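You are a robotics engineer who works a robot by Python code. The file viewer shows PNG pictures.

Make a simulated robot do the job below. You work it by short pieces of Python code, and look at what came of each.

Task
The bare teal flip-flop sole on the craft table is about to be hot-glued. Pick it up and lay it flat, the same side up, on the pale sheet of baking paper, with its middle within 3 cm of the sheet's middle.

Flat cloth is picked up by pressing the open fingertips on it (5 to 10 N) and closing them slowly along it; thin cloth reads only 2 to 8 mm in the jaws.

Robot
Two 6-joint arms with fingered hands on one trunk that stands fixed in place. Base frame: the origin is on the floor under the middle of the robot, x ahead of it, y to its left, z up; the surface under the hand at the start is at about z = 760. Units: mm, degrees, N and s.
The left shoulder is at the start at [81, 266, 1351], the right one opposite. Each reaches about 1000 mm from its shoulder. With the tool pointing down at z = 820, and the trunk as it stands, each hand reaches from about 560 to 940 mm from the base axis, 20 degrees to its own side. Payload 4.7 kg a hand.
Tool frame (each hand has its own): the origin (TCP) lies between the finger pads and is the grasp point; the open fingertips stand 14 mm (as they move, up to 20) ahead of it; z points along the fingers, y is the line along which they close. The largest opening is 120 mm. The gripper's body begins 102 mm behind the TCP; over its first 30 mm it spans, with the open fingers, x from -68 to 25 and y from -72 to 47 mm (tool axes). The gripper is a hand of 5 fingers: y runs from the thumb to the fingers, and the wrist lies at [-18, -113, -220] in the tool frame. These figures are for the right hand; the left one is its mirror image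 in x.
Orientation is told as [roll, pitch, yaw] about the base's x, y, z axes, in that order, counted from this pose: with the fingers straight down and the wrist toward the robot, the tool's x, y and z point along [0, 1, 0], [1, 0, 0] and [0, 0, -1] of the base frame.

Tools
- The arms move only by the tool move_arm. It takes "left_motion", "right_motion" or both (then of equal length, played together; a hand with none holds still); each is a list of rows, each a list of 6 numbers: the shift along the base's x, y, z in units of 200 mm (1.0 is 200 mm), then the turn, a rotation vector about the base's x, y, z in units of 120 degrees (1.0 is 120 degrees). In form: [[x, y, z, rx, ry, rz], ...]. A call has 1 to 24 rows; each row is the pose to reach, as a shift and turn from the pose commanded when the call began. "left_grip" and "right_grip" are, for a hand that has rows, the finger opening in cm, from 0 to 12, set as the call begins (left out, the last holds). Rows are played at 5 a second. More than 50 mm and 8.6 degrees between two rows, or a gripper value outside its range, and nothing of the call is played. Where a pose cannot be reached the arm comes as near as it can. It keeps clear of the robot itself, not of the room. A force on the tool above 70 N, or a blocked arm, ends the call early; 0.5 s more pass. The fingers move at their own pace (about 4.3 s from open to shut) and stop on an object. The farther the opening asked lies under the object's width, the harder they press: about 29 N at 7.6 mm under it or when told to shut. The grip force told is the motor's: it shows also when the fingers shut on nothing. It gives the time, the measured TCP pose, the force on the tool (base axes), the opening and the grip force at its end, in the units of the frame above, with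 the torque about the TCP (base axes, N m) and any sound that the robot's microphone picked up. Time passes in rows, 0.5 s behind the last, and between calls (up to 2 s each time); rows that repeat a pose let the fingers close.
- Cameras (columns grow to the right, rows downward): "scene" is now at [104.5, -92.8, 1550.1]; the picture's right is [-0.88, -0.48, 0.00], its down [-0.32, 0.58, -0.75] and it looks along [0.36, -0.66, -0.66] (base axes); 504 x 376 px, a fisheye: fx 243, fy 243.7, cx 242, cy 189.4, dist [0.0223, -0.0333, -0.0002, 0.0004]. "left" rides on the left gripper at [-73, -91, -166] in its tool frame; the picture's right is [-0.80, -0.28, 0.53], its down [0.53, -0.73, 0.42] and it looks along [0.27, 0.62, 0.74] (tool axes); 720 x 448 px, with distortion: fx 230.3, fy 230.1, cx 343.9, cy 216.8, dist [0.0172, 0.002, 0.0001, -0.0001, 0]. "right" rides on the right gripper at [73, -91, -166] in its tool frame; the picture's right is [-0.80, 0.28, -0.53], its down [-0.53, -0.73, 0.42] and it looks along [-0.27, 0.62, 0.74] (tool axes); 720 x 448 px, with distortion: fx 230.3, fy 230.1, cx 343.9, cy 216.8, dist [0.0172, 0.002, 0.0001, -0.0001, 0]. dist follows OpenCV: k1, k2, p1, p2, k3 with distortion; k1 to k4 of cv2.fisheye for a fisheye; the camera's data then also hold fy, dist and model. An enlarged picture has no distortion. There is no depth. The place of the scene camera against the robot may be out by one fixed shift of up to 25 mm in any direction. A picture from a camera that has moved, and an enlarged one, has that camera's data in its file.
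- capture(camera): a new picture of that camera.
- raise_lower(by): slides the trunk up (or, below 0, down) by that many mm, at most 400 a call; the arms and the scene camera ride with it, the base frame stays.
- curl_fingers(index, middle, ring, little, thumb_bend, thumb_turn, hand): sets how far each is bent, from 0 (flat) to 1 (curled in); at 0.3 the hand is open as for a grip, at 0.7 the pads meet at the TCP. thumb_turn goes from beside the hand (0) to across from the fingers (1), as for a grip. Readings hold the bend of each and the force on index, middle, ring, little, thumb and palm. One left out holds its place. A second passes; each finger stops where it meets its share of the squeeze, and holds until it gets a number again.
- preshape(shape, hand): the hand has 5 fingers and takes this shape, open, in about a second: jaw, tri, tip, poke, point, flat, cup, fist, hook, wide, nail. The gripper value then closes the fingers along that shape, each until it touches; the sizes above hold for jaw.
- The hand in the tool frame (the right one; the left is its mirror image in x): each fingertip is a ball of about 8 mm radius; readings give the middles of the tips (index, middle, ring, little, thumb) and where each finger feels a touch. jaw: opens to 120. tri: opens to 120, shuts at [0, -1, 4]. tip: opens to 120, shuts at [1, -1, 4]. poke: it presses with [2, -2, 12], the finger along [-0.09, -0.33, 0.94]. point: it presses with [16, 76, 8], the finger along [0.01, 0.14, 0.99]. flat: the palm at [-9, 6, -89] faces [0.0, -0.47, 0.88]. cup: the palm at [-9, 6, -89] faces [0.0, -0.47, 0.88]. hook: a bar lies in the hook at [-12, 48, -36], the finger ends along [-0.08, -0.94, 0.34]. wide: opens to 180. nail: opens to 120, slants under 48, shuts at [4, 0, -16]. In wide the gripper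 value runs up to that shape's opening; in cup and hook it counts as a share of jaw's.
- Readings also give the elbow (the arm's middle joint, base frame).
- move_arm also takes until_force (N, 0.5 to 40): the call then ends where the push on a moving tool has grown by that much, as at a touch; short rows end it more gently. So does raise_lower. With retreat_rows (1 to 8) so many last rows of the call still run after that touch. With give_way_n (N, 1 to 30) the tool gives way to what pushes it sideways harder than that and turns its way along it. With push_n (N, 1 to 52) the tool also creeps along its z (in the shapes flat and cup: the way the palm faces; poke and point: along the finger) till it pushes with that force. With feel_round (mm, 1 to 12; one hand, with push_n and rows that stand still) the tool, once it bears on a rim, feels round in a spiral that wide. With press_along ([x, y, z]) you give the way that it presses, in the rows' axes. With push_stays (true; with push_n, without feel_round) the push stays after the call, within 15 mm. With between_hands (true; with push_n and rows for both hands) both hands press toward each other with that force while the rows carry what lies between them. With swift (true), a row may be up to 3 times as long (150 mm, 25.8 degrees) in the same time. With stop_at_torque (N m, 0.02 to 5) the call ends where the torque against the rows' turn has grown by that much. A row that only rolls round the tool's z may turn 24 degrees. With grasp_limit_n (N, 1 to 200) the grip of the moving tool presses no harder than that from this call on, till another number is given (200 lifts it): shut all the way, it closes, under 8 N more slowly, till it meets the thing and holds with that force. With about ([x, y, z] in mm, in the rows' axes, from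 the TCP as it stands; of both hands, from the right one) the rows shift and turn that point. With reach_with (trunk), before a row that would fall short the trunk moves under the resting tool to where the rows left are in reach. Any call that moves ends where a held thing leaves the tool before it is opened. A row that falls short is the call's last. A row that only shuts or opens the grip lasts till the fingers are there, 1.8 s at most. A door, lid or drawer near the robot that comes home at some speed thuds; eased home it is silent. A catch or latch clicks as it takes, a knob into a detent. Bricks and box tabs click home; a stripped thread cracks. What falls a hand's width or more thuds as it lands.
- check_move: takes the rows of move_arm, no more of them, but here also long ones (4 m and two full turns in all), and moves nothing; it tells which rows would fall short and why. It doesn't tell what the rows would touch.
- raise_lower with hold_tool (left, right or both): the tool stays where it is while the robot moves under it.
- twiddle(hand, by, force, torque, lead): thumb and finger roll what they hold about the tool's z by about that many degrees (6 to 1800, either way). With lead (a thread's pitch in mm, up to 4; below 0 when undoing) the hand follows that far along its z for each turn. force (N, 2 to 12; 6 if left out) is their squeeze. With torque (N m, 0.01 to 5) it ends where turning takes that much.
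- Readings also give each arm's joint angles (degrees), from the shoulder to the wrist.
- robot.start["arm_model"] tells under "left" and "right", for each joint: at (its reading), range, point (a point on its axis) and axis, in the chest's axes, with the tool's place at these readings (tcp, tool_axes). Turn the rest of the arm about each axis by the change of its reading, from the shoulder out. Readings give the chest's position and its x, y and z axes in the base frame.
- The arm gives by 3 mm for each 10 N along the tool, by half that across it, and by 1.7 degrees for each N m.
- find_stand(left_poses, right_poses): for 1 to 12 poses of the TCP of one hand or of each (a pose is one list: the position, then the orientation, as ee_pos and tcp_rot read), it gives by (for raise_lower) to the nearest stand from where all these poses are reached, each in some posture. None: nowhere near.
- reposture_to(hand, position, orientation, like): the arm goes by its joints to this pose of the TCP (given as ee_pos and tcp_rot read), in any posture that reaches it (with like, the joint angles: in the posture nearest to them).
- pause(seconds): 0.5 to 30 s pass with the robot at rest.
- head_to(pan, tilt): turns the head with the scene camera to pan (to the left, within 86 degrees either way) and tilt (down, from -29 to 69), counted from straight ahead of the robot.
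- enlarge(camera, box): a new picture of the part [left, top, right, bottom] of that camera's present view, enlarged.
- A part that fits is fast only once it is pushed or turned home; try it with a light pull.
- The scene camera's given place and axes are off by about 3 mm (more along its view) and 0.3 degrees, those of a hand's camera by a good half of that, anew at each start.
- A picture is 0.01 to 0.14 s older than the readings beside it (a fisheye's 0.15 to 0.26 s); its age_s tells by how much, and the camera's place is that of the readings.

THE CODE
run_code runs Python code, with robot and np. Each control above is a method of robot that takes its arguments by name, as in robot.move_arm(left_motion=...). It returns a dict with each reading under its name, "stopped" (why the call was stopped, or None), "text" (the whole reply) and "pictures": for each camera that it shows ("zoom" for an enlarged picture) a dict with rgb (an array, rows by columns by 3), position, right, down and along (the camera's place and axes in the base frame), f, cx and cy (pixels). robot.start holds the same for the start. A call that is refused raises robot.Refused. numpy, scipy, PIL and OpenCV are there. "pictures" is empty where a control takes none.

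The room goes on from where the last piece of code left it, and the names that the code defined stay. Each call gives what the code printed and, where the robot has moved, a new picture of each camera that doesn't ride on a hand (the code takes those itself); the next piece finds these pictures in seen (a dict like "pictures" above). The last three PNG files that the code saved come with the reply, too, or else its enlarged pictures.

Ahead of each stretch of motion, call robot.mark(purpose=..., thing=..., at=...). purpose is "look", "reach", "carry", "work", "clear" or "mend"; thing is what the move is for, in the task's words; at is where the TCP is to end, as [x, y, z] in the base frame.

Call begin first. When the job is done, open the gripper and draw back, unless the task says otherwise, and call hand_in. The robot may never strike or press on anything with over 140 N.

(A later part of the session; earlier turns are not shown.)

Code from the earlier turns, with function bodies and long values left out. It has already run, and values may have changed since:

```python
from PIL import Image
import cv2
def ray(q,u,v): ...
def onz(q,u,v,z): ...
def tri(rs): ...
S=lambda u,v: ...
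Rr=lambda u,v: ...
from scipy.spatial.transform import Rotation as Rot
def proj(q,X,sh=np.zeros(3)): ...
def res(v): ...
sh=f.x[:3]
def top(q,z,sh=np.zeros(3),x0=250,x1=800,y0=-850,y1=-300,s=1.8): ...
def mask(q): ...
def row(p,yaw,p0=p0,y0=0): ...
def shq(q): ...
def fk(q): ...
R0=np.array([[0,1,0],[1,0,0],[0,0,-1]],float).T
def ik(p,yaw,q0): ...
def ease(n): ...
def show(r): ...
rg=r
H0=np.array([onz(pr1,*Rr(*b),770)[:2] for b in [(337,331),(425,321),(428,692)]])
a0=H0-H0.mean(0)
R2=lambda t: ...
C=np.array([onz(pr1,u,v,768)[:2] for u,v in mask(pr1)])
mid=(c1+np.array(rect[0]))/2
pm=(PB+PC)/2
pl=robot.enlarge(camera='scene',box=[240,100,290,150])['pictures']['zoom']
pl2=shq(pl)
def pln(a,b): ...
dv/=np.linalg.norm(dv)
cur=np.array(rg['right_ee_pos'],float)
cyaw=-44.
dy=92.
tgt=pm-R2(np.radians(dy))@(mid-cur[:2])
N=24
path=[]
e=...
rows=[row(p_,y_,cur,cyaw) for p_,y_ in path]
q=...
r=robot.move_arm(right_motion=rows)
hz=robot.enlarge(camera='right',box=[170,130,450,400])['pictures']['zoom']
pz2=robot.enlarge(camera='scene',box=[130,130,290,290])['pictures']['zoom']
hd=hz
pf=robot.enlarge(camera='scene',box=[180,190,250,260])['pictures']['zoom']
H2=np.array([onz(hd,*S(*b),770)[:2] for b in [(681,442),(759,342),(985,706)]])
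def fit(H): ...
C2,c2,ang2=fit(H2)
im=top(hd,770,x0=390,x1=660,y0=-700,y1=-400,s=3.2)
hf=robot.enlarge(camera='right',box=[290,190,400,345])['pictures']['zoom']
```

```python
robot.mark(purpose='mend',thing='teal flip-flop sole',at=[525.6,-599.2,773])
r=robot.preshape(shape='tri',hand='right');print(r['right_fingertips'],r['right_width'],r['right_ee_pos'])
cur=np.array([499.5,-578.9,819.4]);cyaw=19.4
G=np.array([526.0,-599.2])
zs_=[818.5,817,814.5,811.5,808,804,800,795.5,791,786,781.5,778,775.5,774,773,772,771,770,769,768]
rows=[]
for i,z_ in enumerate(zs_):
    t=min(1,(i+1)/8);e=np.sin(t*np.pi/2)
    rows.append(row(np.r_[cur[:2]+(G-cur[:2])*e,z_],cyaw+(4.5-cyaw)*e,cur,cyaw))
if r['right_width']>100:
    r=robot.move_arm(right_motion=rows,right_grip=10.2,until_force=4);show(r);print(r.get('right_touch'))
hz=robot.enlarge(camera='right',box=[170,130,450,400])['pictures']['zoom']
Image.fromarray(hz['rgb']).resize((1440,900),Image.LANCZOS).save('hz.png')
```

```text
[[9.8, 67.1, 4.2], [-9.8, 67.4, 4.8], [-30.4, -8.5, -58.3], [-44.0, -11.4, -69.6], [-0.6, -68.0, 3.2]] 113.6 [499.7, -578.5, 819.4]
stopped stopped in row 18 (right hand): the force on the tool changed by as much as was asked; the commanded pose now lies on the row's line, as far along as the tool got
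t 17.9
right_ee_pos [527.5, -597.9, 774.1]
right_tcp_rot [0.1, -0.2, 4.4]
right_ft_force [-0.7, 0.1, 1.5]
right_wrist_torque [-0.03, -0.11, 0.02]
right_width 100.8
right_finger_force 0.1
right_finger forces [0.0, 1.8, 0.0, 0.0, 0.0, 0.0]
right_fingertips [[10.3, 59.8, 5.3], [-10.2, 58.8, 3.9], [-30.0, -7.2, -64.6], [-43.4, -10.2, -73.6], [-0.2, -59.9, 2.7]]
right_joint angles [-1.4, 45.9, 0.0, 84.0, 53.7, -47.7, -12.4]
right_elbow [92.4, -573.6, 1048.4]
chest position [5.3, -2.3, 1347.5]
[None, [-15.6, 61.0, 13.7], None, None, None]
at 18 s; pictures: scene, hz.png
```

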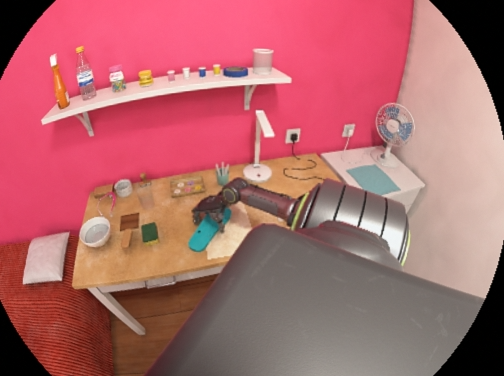

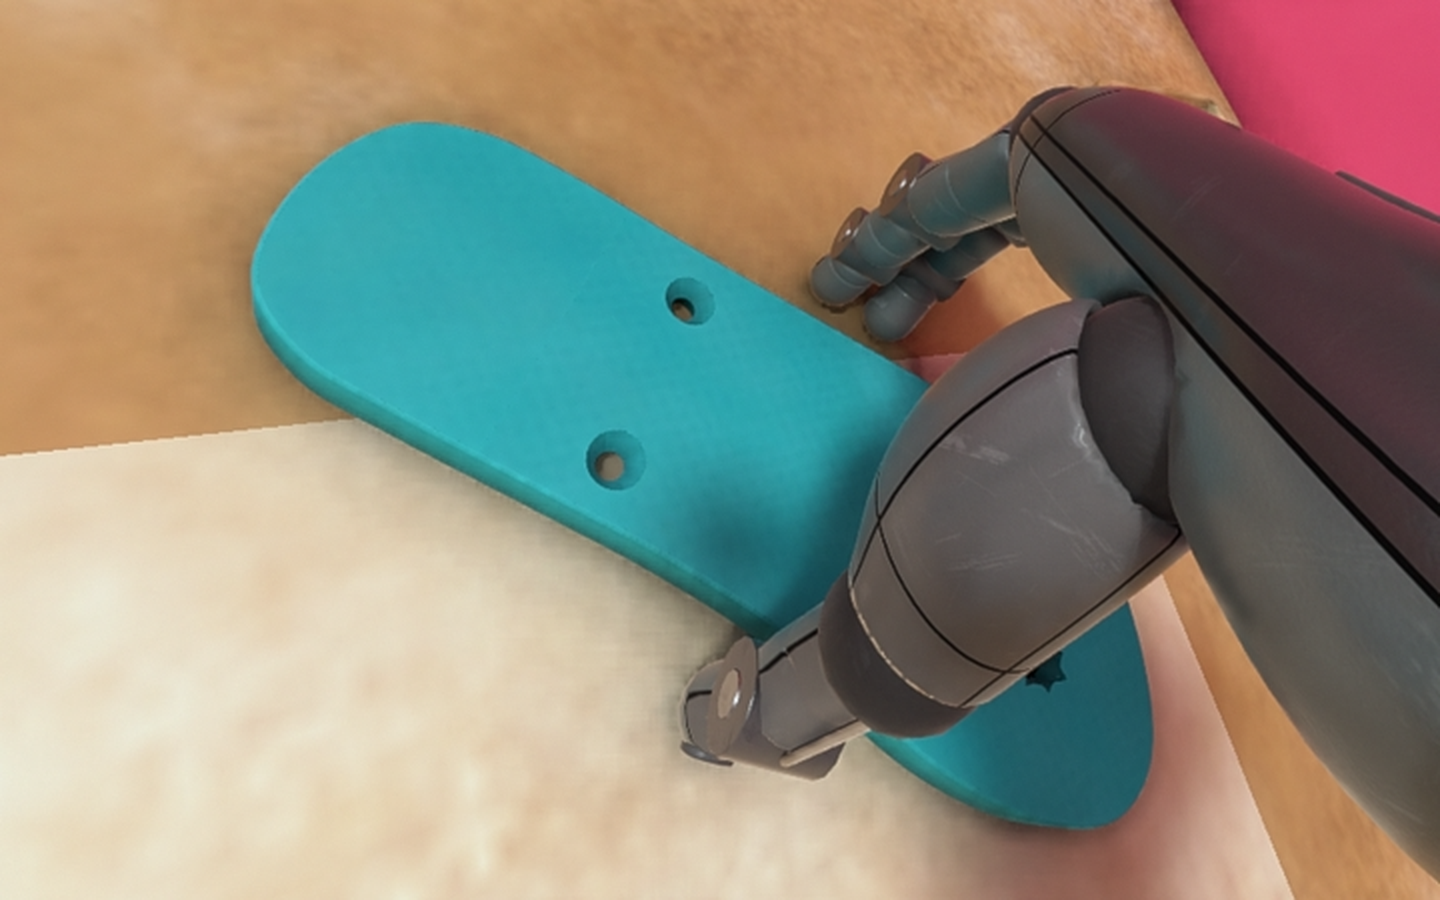

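```python
ax=np.array([-np.sin(np.radians(4.4)),np.cos(np.radians(4.4)),0])
rows=[]
for i in range(1,7):
    t=i/6;an=2.1*t
    rows.append([-1.0*t/200,-1.0*t/200,(-59*np.radians(an)-1.2*t)/200]+list(-ax*an/120))
r=robot.move_arm(right_motion=rows,until_force=5);show(r);print(r.get('right_touch'))
```

```text
stopped stopped in row 6 (right hand): the force on the tool changed by as much as was asked; the commanded pose now lies on the row's line, as far along as the tool got
t 20.1
right_ee_pos [527.4, -600.2, 774.6]
right_tcp_rot [-0.2, -1.0, 4.3]
right_ft_force [0.0, 0.8, 1.7]
right_wrist_torque [-0.02, 0.14, -0.06]
right_width 105.9
right_finger_force 0.0
right_finger forces [0.0, 0.0, 0.0, 0.0, 0.5, 0.1]
right_fingertips [[10.3, 59.8, 5.3], [-11.0, 60.1, 5.1], [-30.0, -7.2, -64.6], [-43.4, -10.2, -73.6], [-0.4, -61.2, 3.0]]
right_joint angles [-2.0, 46.0, 0.0, 84.3, 53.8, -46.5, -12.4]
right_elbow [91.5, -574.2, 1051.0]
chest position [5.4, -2.2, 1347.5]
[None, None, None, None, [0.2, -61.0, 13.3]]
at 20 s; pictures: scene
```

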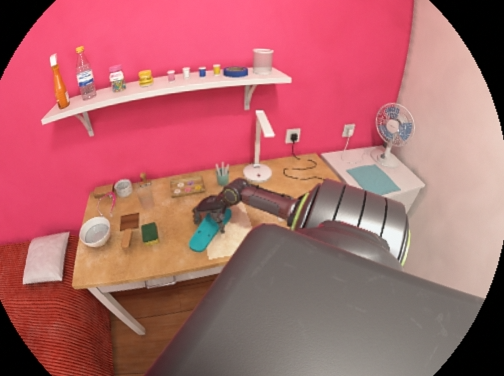

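```python
rows=[[0,0,-d/200,0,0,0] for d in (0.5,1,1.4,1.8,2,2,2,2)]
r=robot.move_arm(right_motion=rows,right_grip=6.5,grasp_limit_n=7);show(r);print(r.get('right_touch'))
hg=robot.enlarge(camera='right',box=[170,130,450,400])['pictures']['zoom'];rg=r
Image.fromarray(hg['rgb']).resize((1440,900),Image.LANCZOS).save('hz.png')
```

```text
stopped None
t 22.6
right_ee_pos [527.4, -600.6, 774.5]
right_tcp_rot [-0.1, -0.6, 4.4]
right_ft_force [0.7, -0.4, 8.4]
right_wrist_torque [-0.05, 0.49, -0.02]
right_width 79.3
right_finger_force 7.0
right_finger forces [2.0, 3.3, 0.0, 0.1, 5.5, 0.0]
right_fingertips [[10.7, 45.3, 5.5], [-10.7, 45.5, 3.6], [-31.1, -4.7, -78.0], [-44.1, -6.4, -84.2], [0.1, -51.2, 3.9]]
right_joint angles [-1.7, 46.0, 0.0, 83.8, 53.9, -47.0, -12.8]
right_elbow [91.5, -575.2, 1050.6]
chest position [3.7, -1.9, 1348.5]
[[10.1, 37.4, 5.0], [-10.8, 39.6, 4.1], None, None, [2.6, -52.6, 9.2]]
at 23 s; pictures: scene, hz.png
```

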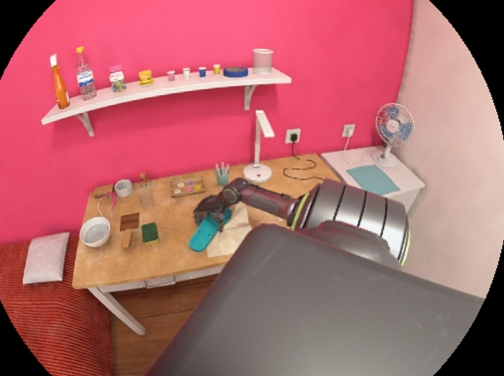

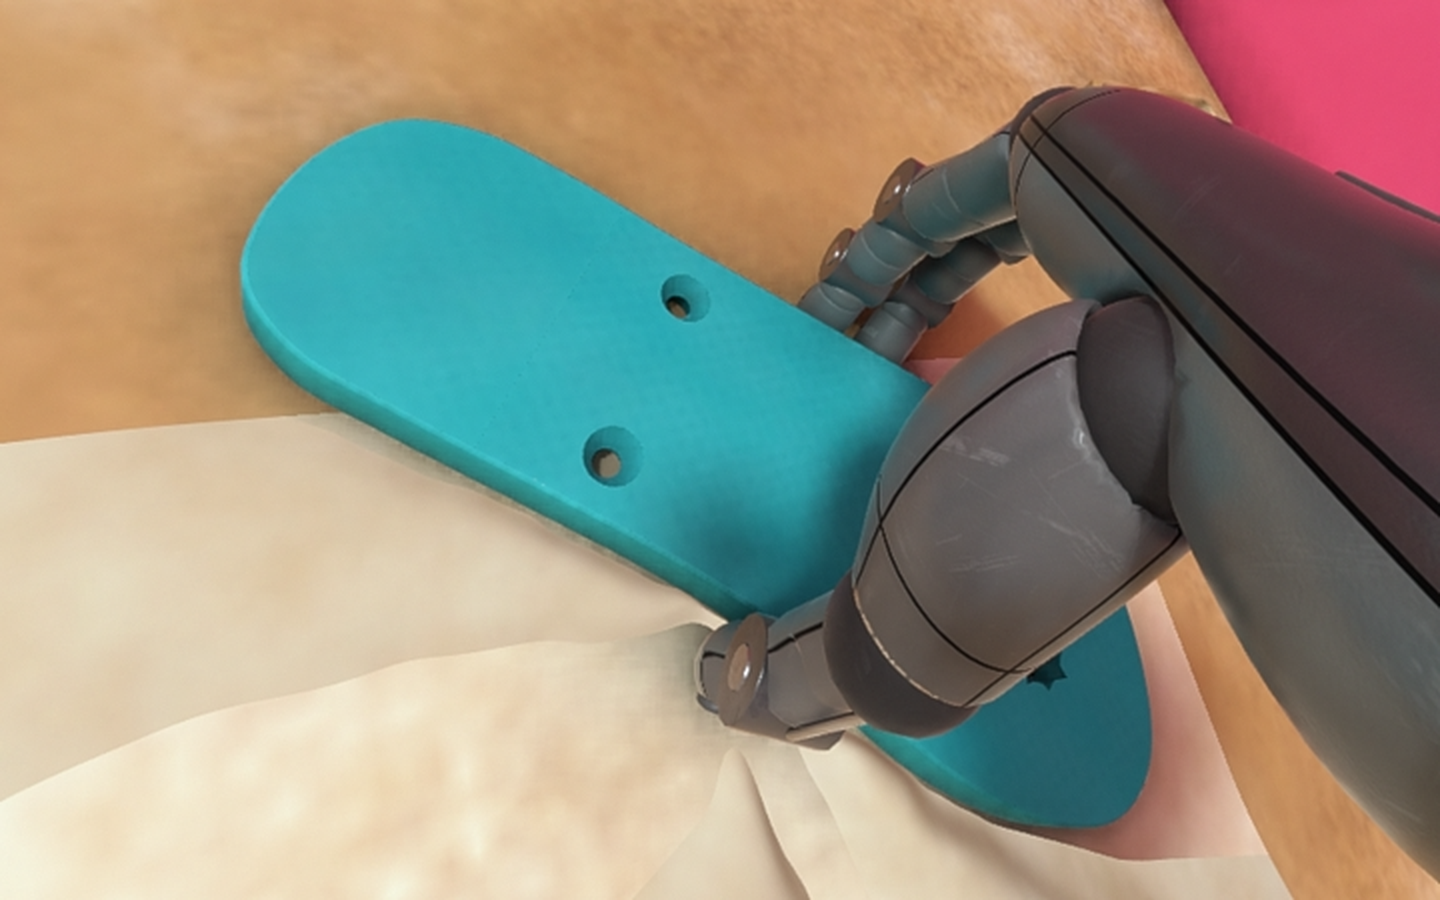

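```python
pf=robot.enlarge(camera='scene',box=[180,190,260,270])['pictures']['zoom']
Image.fromarray(pf['rgb']).resize((1008,1008),Image.LANCZOS).save('zs.png')
hf=robot.enlarge(camera='right',box=[280,280,380,350])['pictures']['zoom']
Image.fromarray(hf['rgb']).resize((1440,900),Image.LANCZOS).save('hz.png')
h3=robot.capture(camera='right')['pictures']['right'];Image.fromarray(h3['rgb']).resize((1440,896),Image.LANCZOS).save('h2.png')
```

```text
at 23 s; pictures: zs.png, hz.png, h2.png
```

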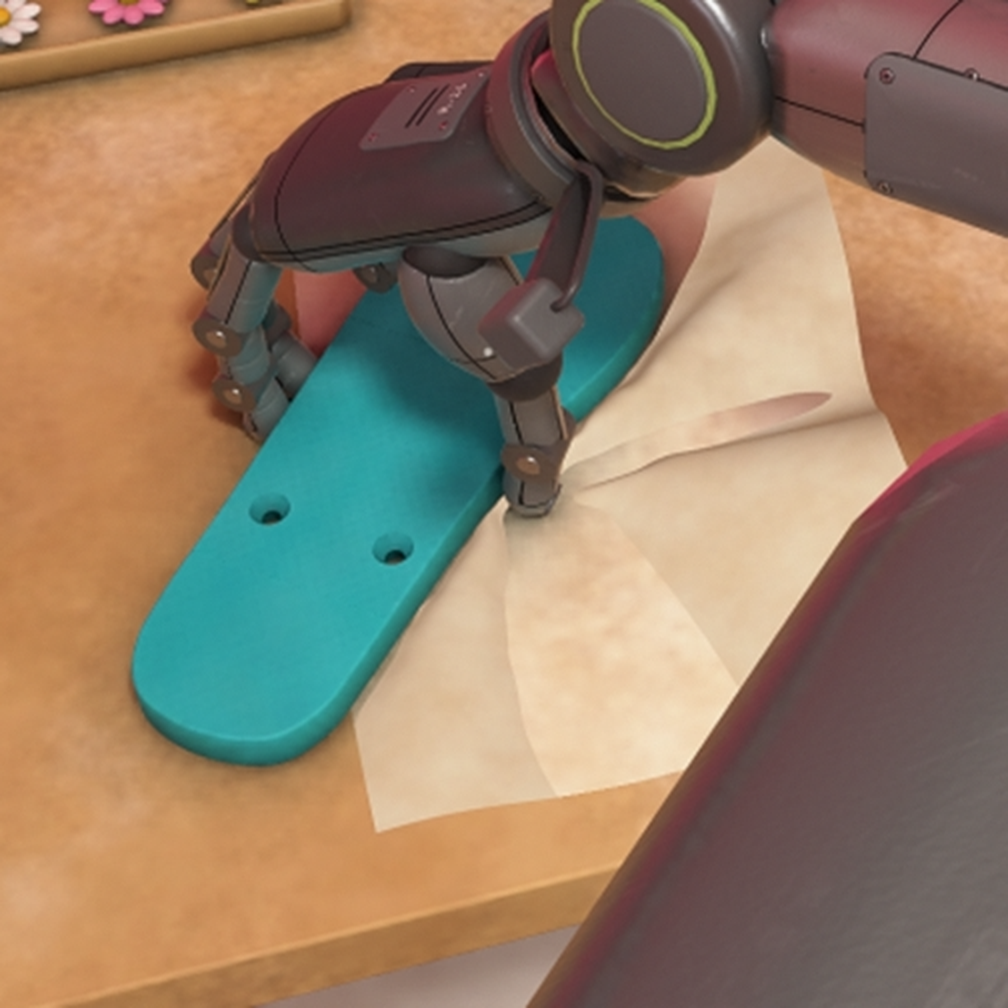

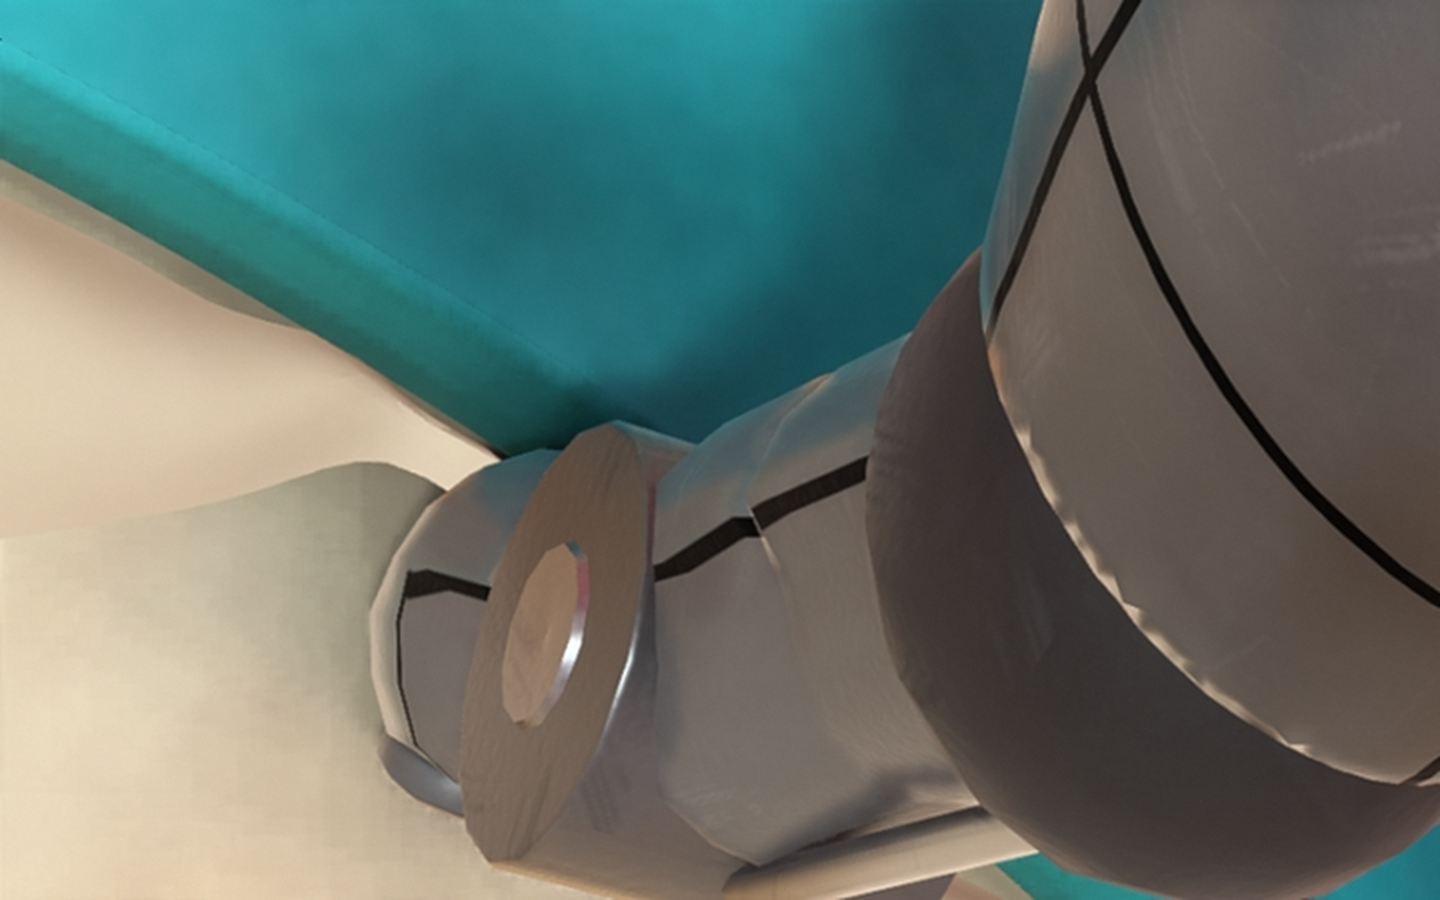

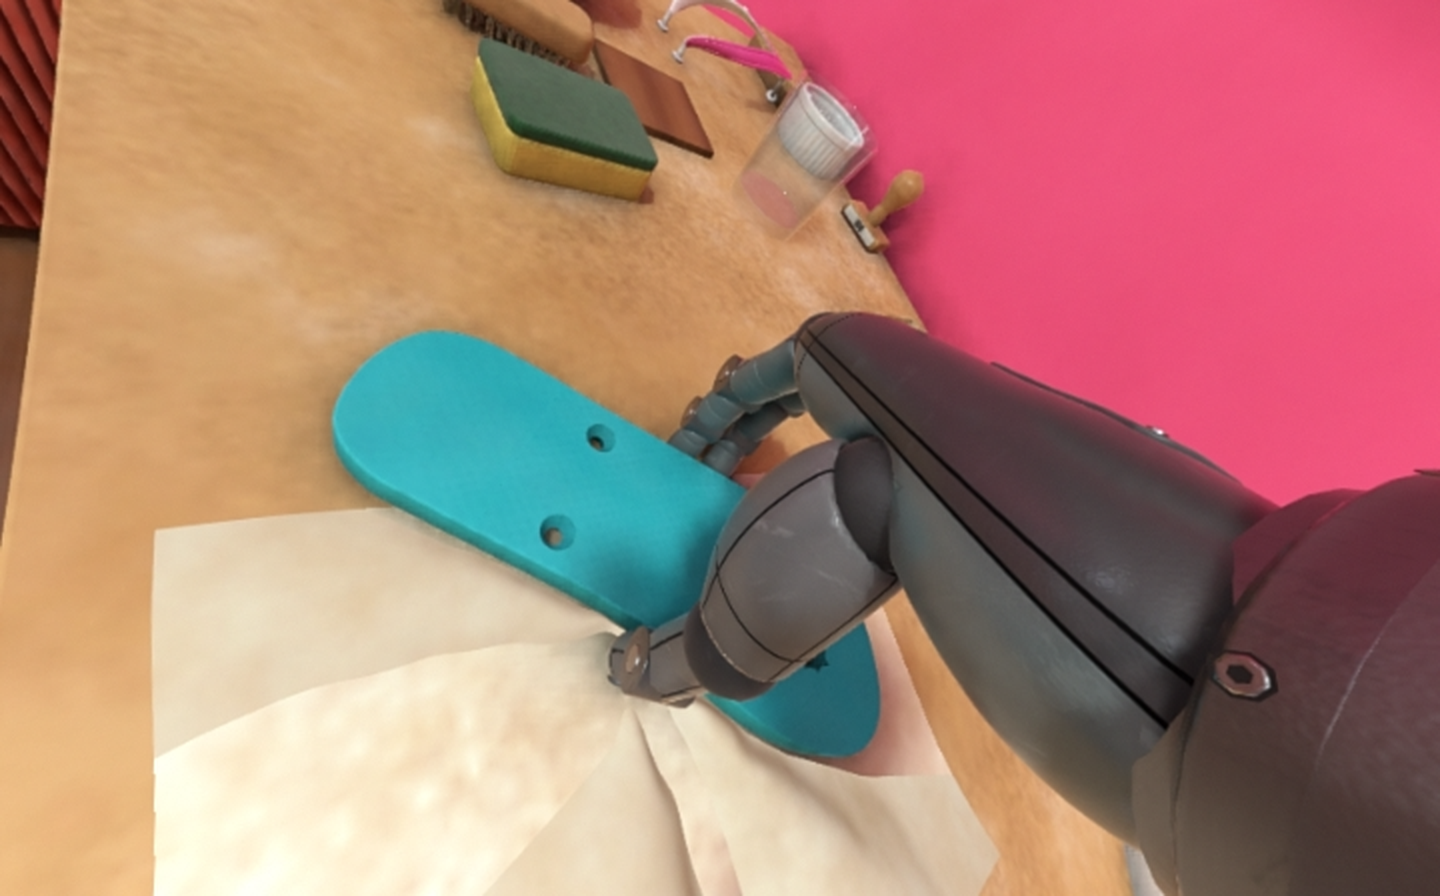

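```python
robot.mark(purpose='carry',thing='teal flip-flop sole',at=[474,-640,775])
rows=[[0,0,d/200,0,0,0] for d in (1.2,2.5,4,7,11,15,17)]
r=robot.move_arm(right_motion=rows);show(r);print(r.get('right_touch'))
hl=robot.enlarge(camera='right',box=[170,130,450,400])['pictures']['zoom']
Image.fromarray(hl['rgb']).resize((1440,900),Image.LANCZOS).save('hz.png')
pf=robot.enlarge(camera='scene',box=[180,190,260,270])['pictures']['zoom']
Image.fromarray(pf['rgb']).resize((1008,1008),Image.LANCZOS).save('zs.png')
```

```text
stopped None
t 25.1
right_ee_pos [525.7, -599.3, 787.1]
right_tcp_rot [0.0, -1.4, 4.4]
right_ft_force [0.0, -1.0, -0.3]
right_wrist_torque [0.01, -0.01, -0.03]
right_width 78.7
right_finger_force 6.9
right_finger forces [2.3, 3.5, 0.1, 0.0, 3.6, 0.0]
right_fingertips [[10.7, 45.3, 5.5], [-10.7, 45.5, 3.6], [-31.1, -4.7, -78.0], [-44.1, -6.4, -84.2], [0.1, -51.2, 3.9]]
right_joint angles [-2.5, 47.3, 0.0, 86.4, 53.8, -47.0, -10.6]
right_elbow [86.0, -578.2, 1058.2]
chest position [4.6, -2.3, 1347.2]
[[10.0, 38.4, 5.3], [-11.3, 40.4, 3.6], None, None, [-1.7, -43.0, 3.5]]
at 25 s; pictures: scene, hz.png, zs.png
```

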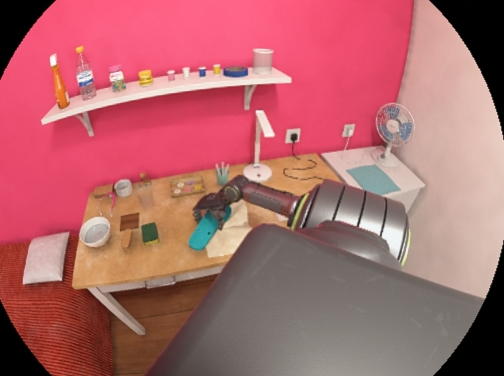

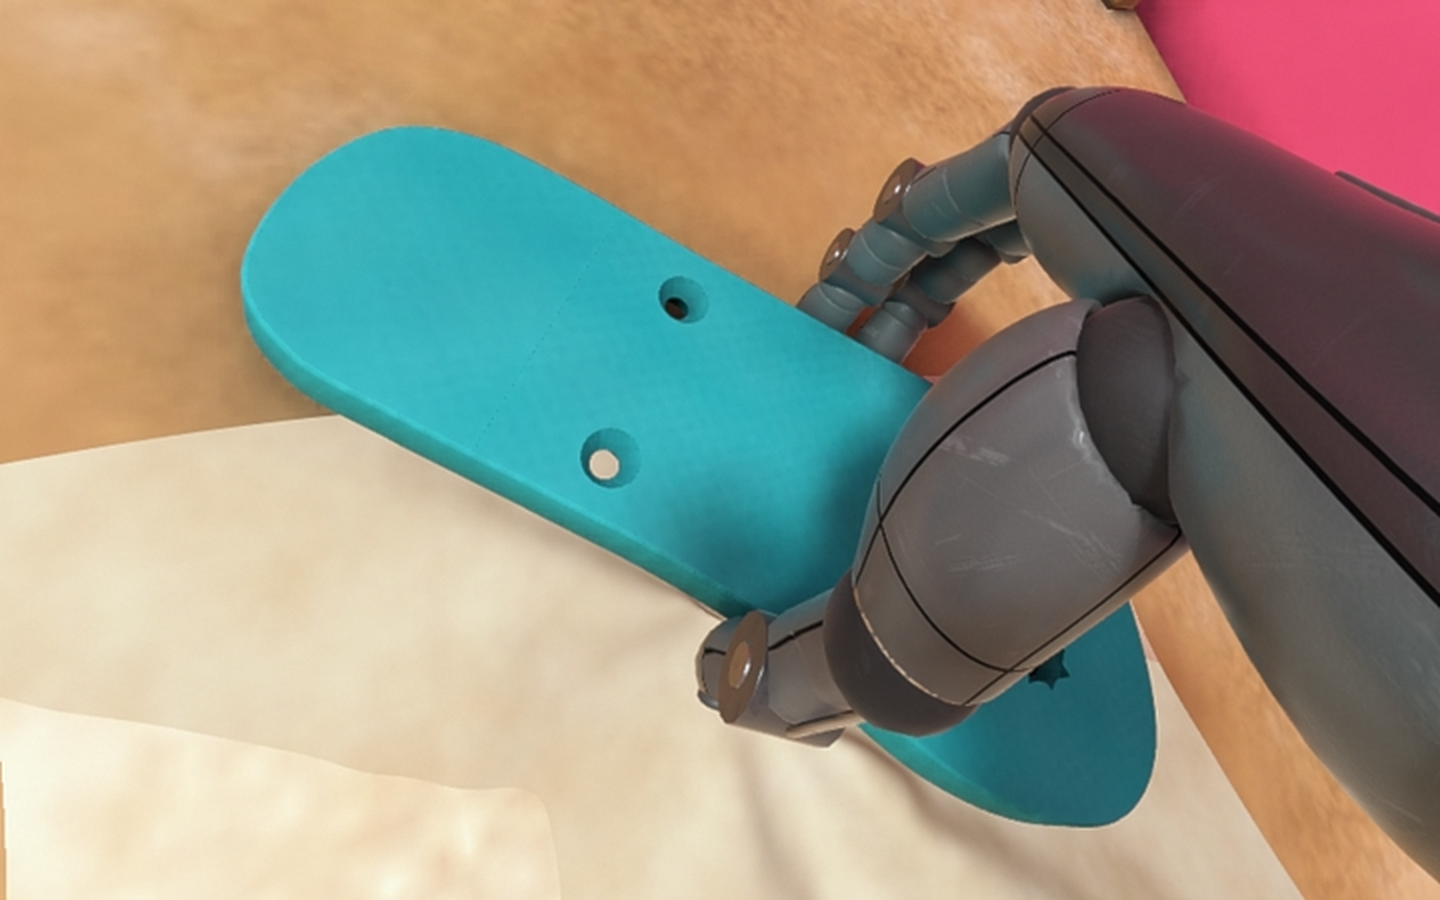

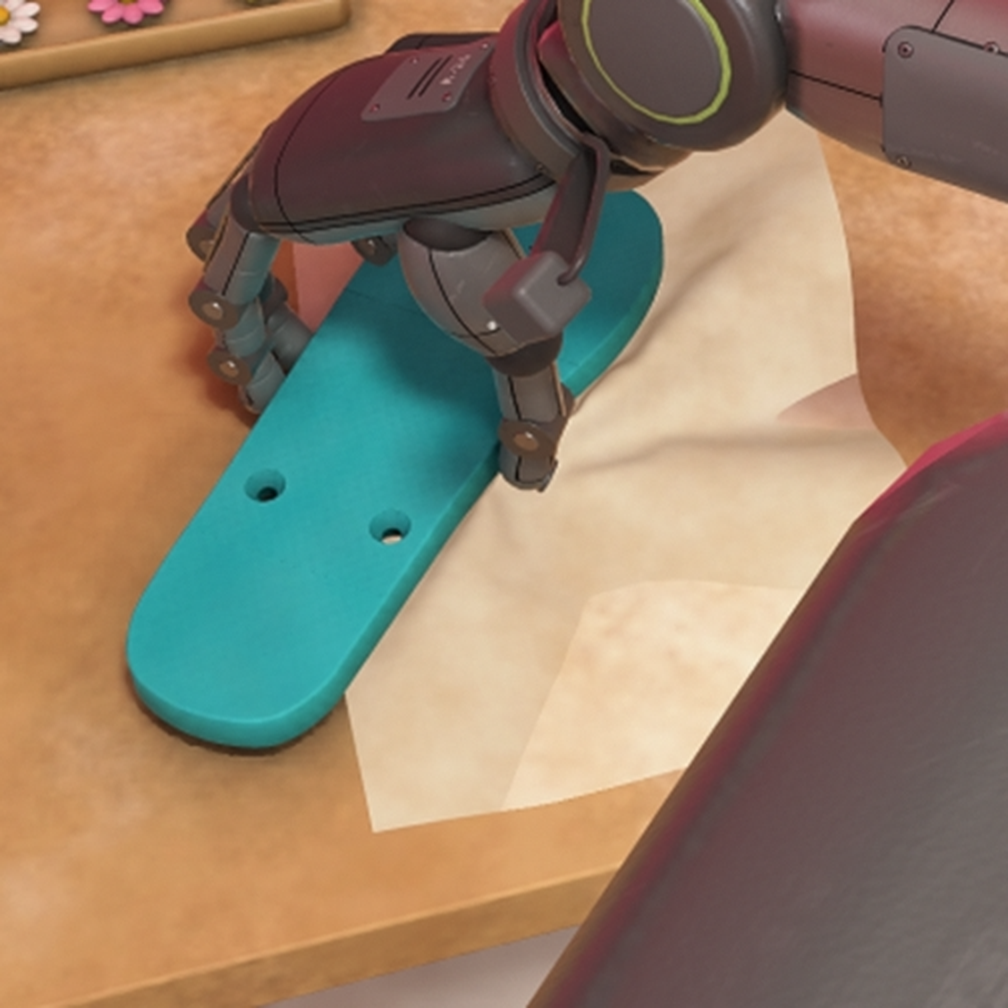

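```python
hf=robot.enlarge(camera='right',box=[280,280,380,350])['pictures']['zoom']
Image.fromarray(hf['rgb']).resize((1440,900),Image.LANCZOS).save('hz.png')
```

```text
at 25 s; pictures: hz.png
```

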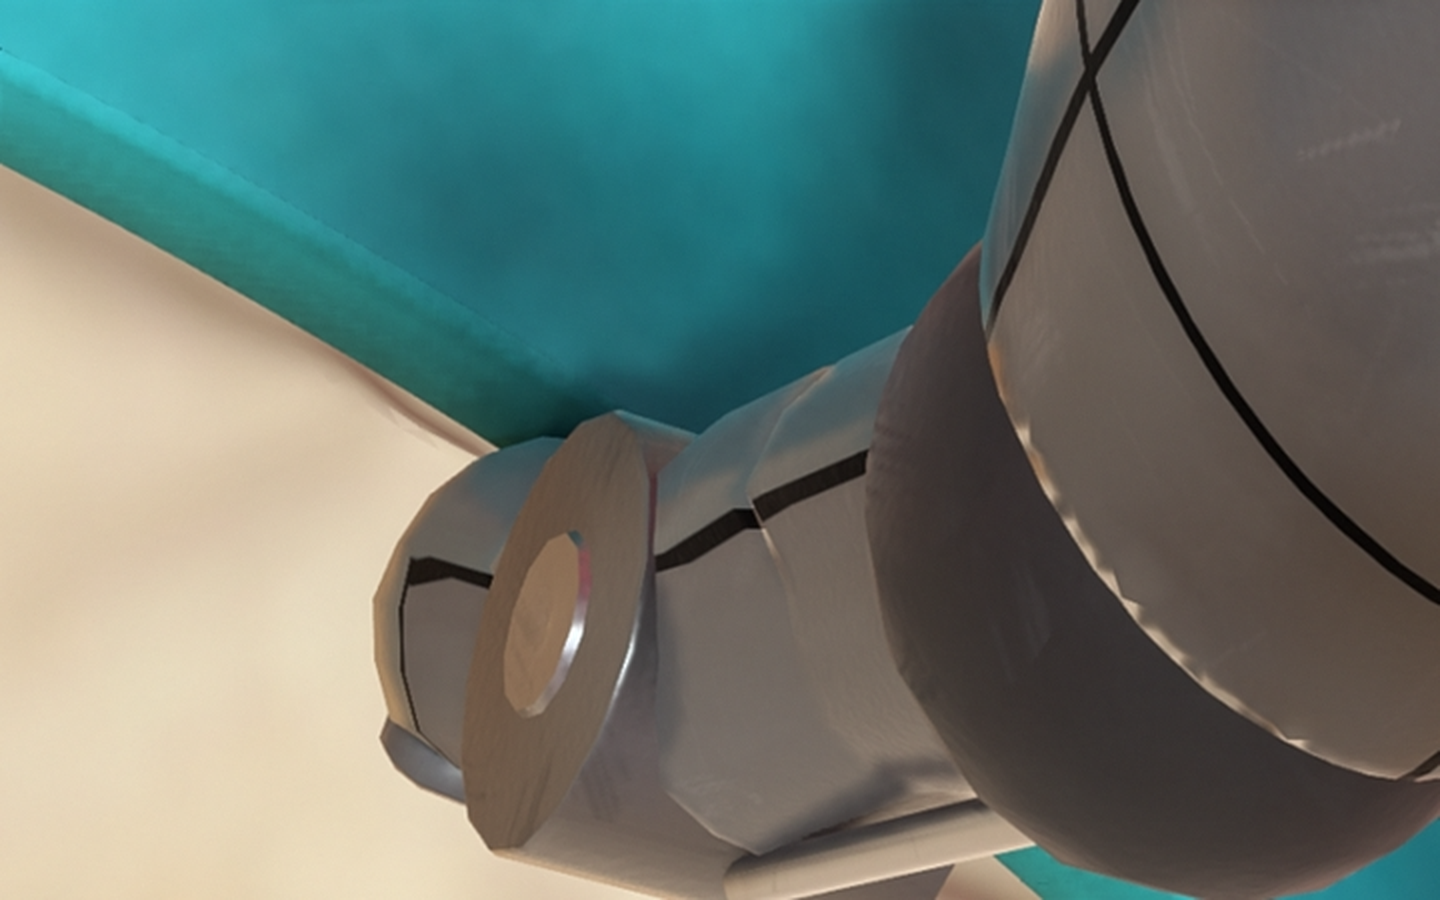

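```python
robot.mark(purpose='mend',thing='sheet of baking paper',at=[527,-600,774])
rows=[[0,0,-d/200,0,0,0] for d in (2.5,6.5,10,12.5,14.3,15.5,16.3)]
r=robot.move_arm(right_motion=rows);show(r)
r=robot.move_arm(right_motion=[[0]*6],right_grip=10.3);show(r);print(r.get('right_touch'))
hl=robot.enlarge(camera='right',box=[170,130,450,400])['pictures']['zoom']
Image.fromarray(hl['rgb']).resize((1440,900),Image.LANCZOS).save('hz.png')
pf=robot.enlarge(camera='scene',box=[180,190,260,270])['pictures']['zoom']
Image.fromarray(pf['rgb']).resize((1008,1008),Image.LANCZOS).save('zs.png')
```

```text
stopped None
t 26.5
right_ee_pos [528.0, -597.0, 774.9]
right_tcp_rot [-0.1, -1.0, 4.5]
right_ft_force [0.6, 0.0, 6.9]
right_wrist_torque [-0.01, 0.38, 0.06]
right_width 78.7
right_finger_force 6.8
right_finger forces [2.3, 3.6, 0.1, 0.1, 5.7, 0.0]
right_fingertips [[10.7, 45.3, 5.5], [-10.7, 45.5, 3.6], [-31.1, -4.7, -78.0], [-44.1, -6.4, -84.2], [-1.0, -50.9, 3.9]]
right_joint angles [-1.9, 45.8, 0.0, 84.4, 53.6, -46.6, -12.4]
right_elbow [86.6, -570.5, 1051.0]
chest position [4.0, -1.9, 1347.6]
stopped None
t 28.4
right_ee_pos [527.9, -597.3, 774.5]
right_tcp_rot [-0.1, -0.9, 4.5]
right_ft_force [-0.3, 0.5, -0.2]
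right_wrist_torque [-0.01, 0.03, 0.01]
right_width 101.9
right_finger_force 0.2
right_finger forces [0.1, 0.0, 0.0, 0.0, 0.0, 0.0]
right_fingertips [[11.0, 60.1, 5.3], [-10.1, 60.5, 5.3], [-30.4, -8.0, -67.1], [-43.4, -8.3, -74.0], [0.1, -61.4, 2.7]]
right_joint angles [-1.9, 45.9, 0.0, 84.4, 53.6, -46.8, -12.4]
right_elbow [89.9, -573.9, 1048.5]
chest position [4.4, -2.4, 1347.5]
None
at 29 s; pictures: scene, hz.png, zs.png
```

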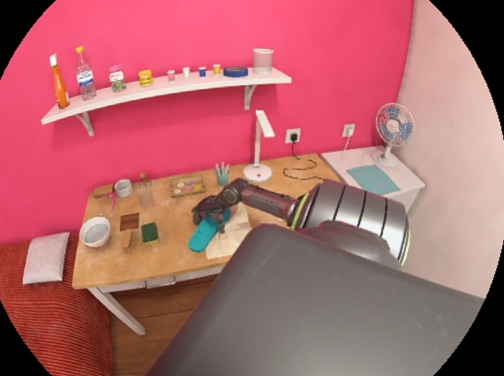

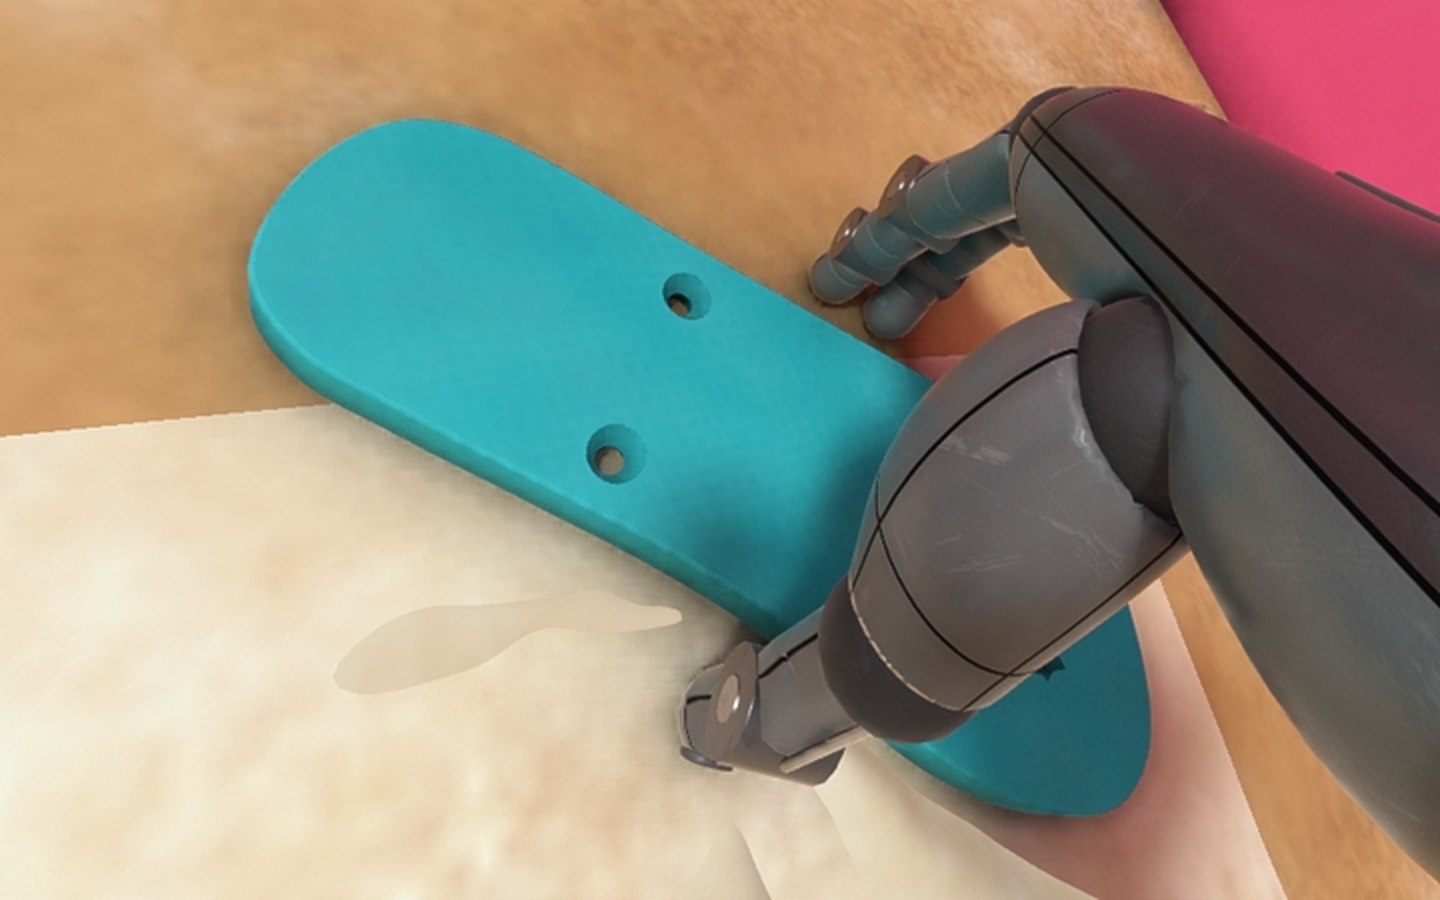

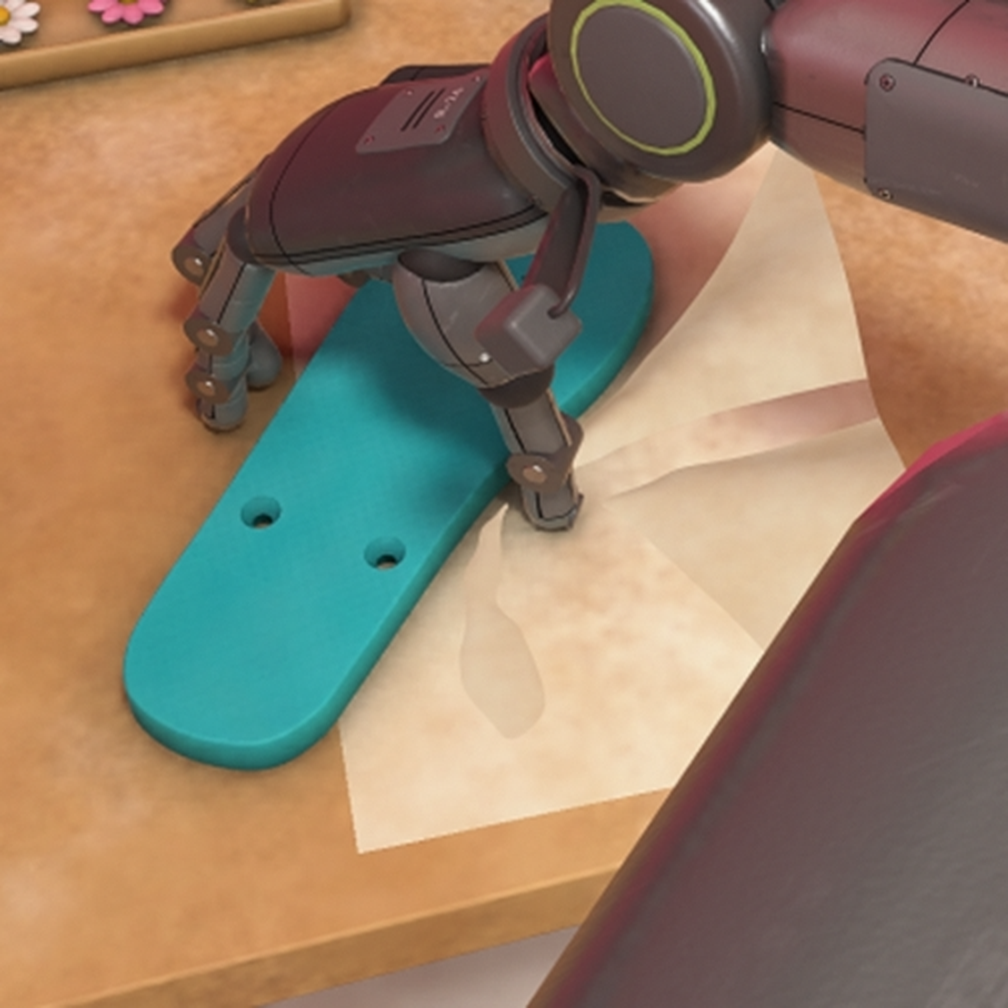

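```python
robot.mark(purpose='mend',thing='teal flip-flop sole',at=[527,-599,775.3])
rows=[[-0.5*t/200,-0.5*t/200,2.6*t/200]+list(ax*1.5*t/120) for t in (.5,1)]
r=robot.move_arm(right_motion=rows);show(r)
def tipsz(r):
    Rm=Rot.from_euler('xyz',r['right_tcp_rot'],degrees=True).as_matrix()@R0
    return np.array(r['right_ee_pos'])+np.array(r['right_fingertips'])@Rm.T
print(tipsz(r))
```

```text
stopped None
t 29.5
right_ee_pos [526.8, -597.4, 773.7]
right_tcp_rot [0.0, -0.1, 4.4]
right_ft_force [0.2, 0.5, 0.5]
right_wrist_torque [0.04, -0.03, -0.01]
right_width 105.7
right_finger_force 0.0
right_finger forces [0.1, 0.0, 0.0, 0.0, 0.0, 0.0]
right_fingertips [[11.0, 60.1, 5.3], [-10.1, 60.5, 5.3], [-29.4, -7.7, -65.3], [-43.4, -8.3, -74.0], [0.4, -61.4, 4.2]]
right_joint angles [-1.5, 46.0, 0.0, 84.2, 53.5, -47.8, -12.2]
right_elbow [91.2, -575.0, 1052.6]
chest position [3.8, -2.9, 1347.1]
[[ 585.9 -581.8  768.5]
 [ 587.9 -602.8  768.5]
 [ 521.3 -627.3  839. ]
 [ 521.7 -641.3  847.7]
 [ 465.6 -601.7  769.4]]
at 29 s; pictures: scene
```

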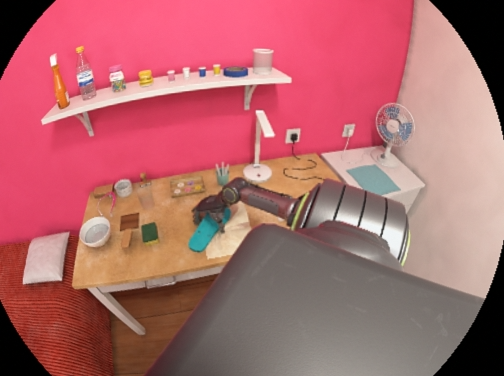

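```python
pf2=robot.enlarge(camera='scene',box=[180,190,260,270])['pictures']['zoom']
hl2=robot.enlarge(camera='right',box=[170,130,450,400])['pictures']['zoom']
def shift(A,B,u,v,w=14,m=8):
    u=int(u/2);v=int(v/2)
    a=cv2.resize(A['rgb'][v-w:v+w,u-w:u+w],None,fx=8,fy=8,interpolation=cv2.INTER_CUBIC)
    b=cv2.resize(B['rgb'][v-w-m:v+w+m,u-w-m:u+w+m],None,fx=8,fy=8,interpolation=cv2.INTER_CUBIC)
    c=cv2.matchTemplate(b,a,cv2.TM_CCOEFF_NORMED);_,mx,_,l=cv2.minMaxLoc(c);return (l[0]/8-m,l[1]/8-m,round(mx,2))
for nme,uv in [('thumb',(545,490)),('index',(215,395)),('hole',(385,553)),('corner',(357,850))]: print(nme,shift(pf,pf2,*uv))
X=np.array([466,-602,780.]);print('px per 10mm z',proj(pf2,X+[0,0,10],sh)-proj(pf2,X,sh),'x',proj(pf2,X+[10,0,0],sh)-proj(pf2,X,sh),'y',proj(pf2,X+[0,10,0],sh)-proj(pf2,X,sh))
for uv in [(616,453),(686,296),(1120,800),(280,190)]:
    X=onz(hl,*S(*uv),772);print(uv,shift(hl,hl2,*uv,w=20),'per -10mm z',proj(hl,X-[0,0,10])-proj(hl,X))
Image.fromarray(hl2['rgb']).resize((1440,900),Image.LANCZOS).save('hz.png')
Image.fromarray(pf2['rgb']).resize((1008,1008),Image.LANCZOS).save('zs.png')
```

```text
thumb (0.125, -1.75, 0.95)
index (1.375, -0.625, 0.98)
hole (0.625, -0.125, 1.0)
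corner (0.25, -0.125, 1.0)
px per 10mm z [-0.8 -9.8] x [-12.7  -5.7] y [-8.2 10.4]
(616, 453) (-2.625, -1.75, 0.99) per -10mm z [-7.2  6.2]
(686, 296) (-1.875, -2.25, 0.99) per -10mm z [-7.4  8.1]
(1120, 800) (-2.75, -2.625, 1.0) per -10mm z [-14.8  -0.8]
(280, 190) (-2.75, -2.125, 1.0) per -10mm z [-0.3 12.5]
at 29 s; pictures: hz.png, zs.png
```

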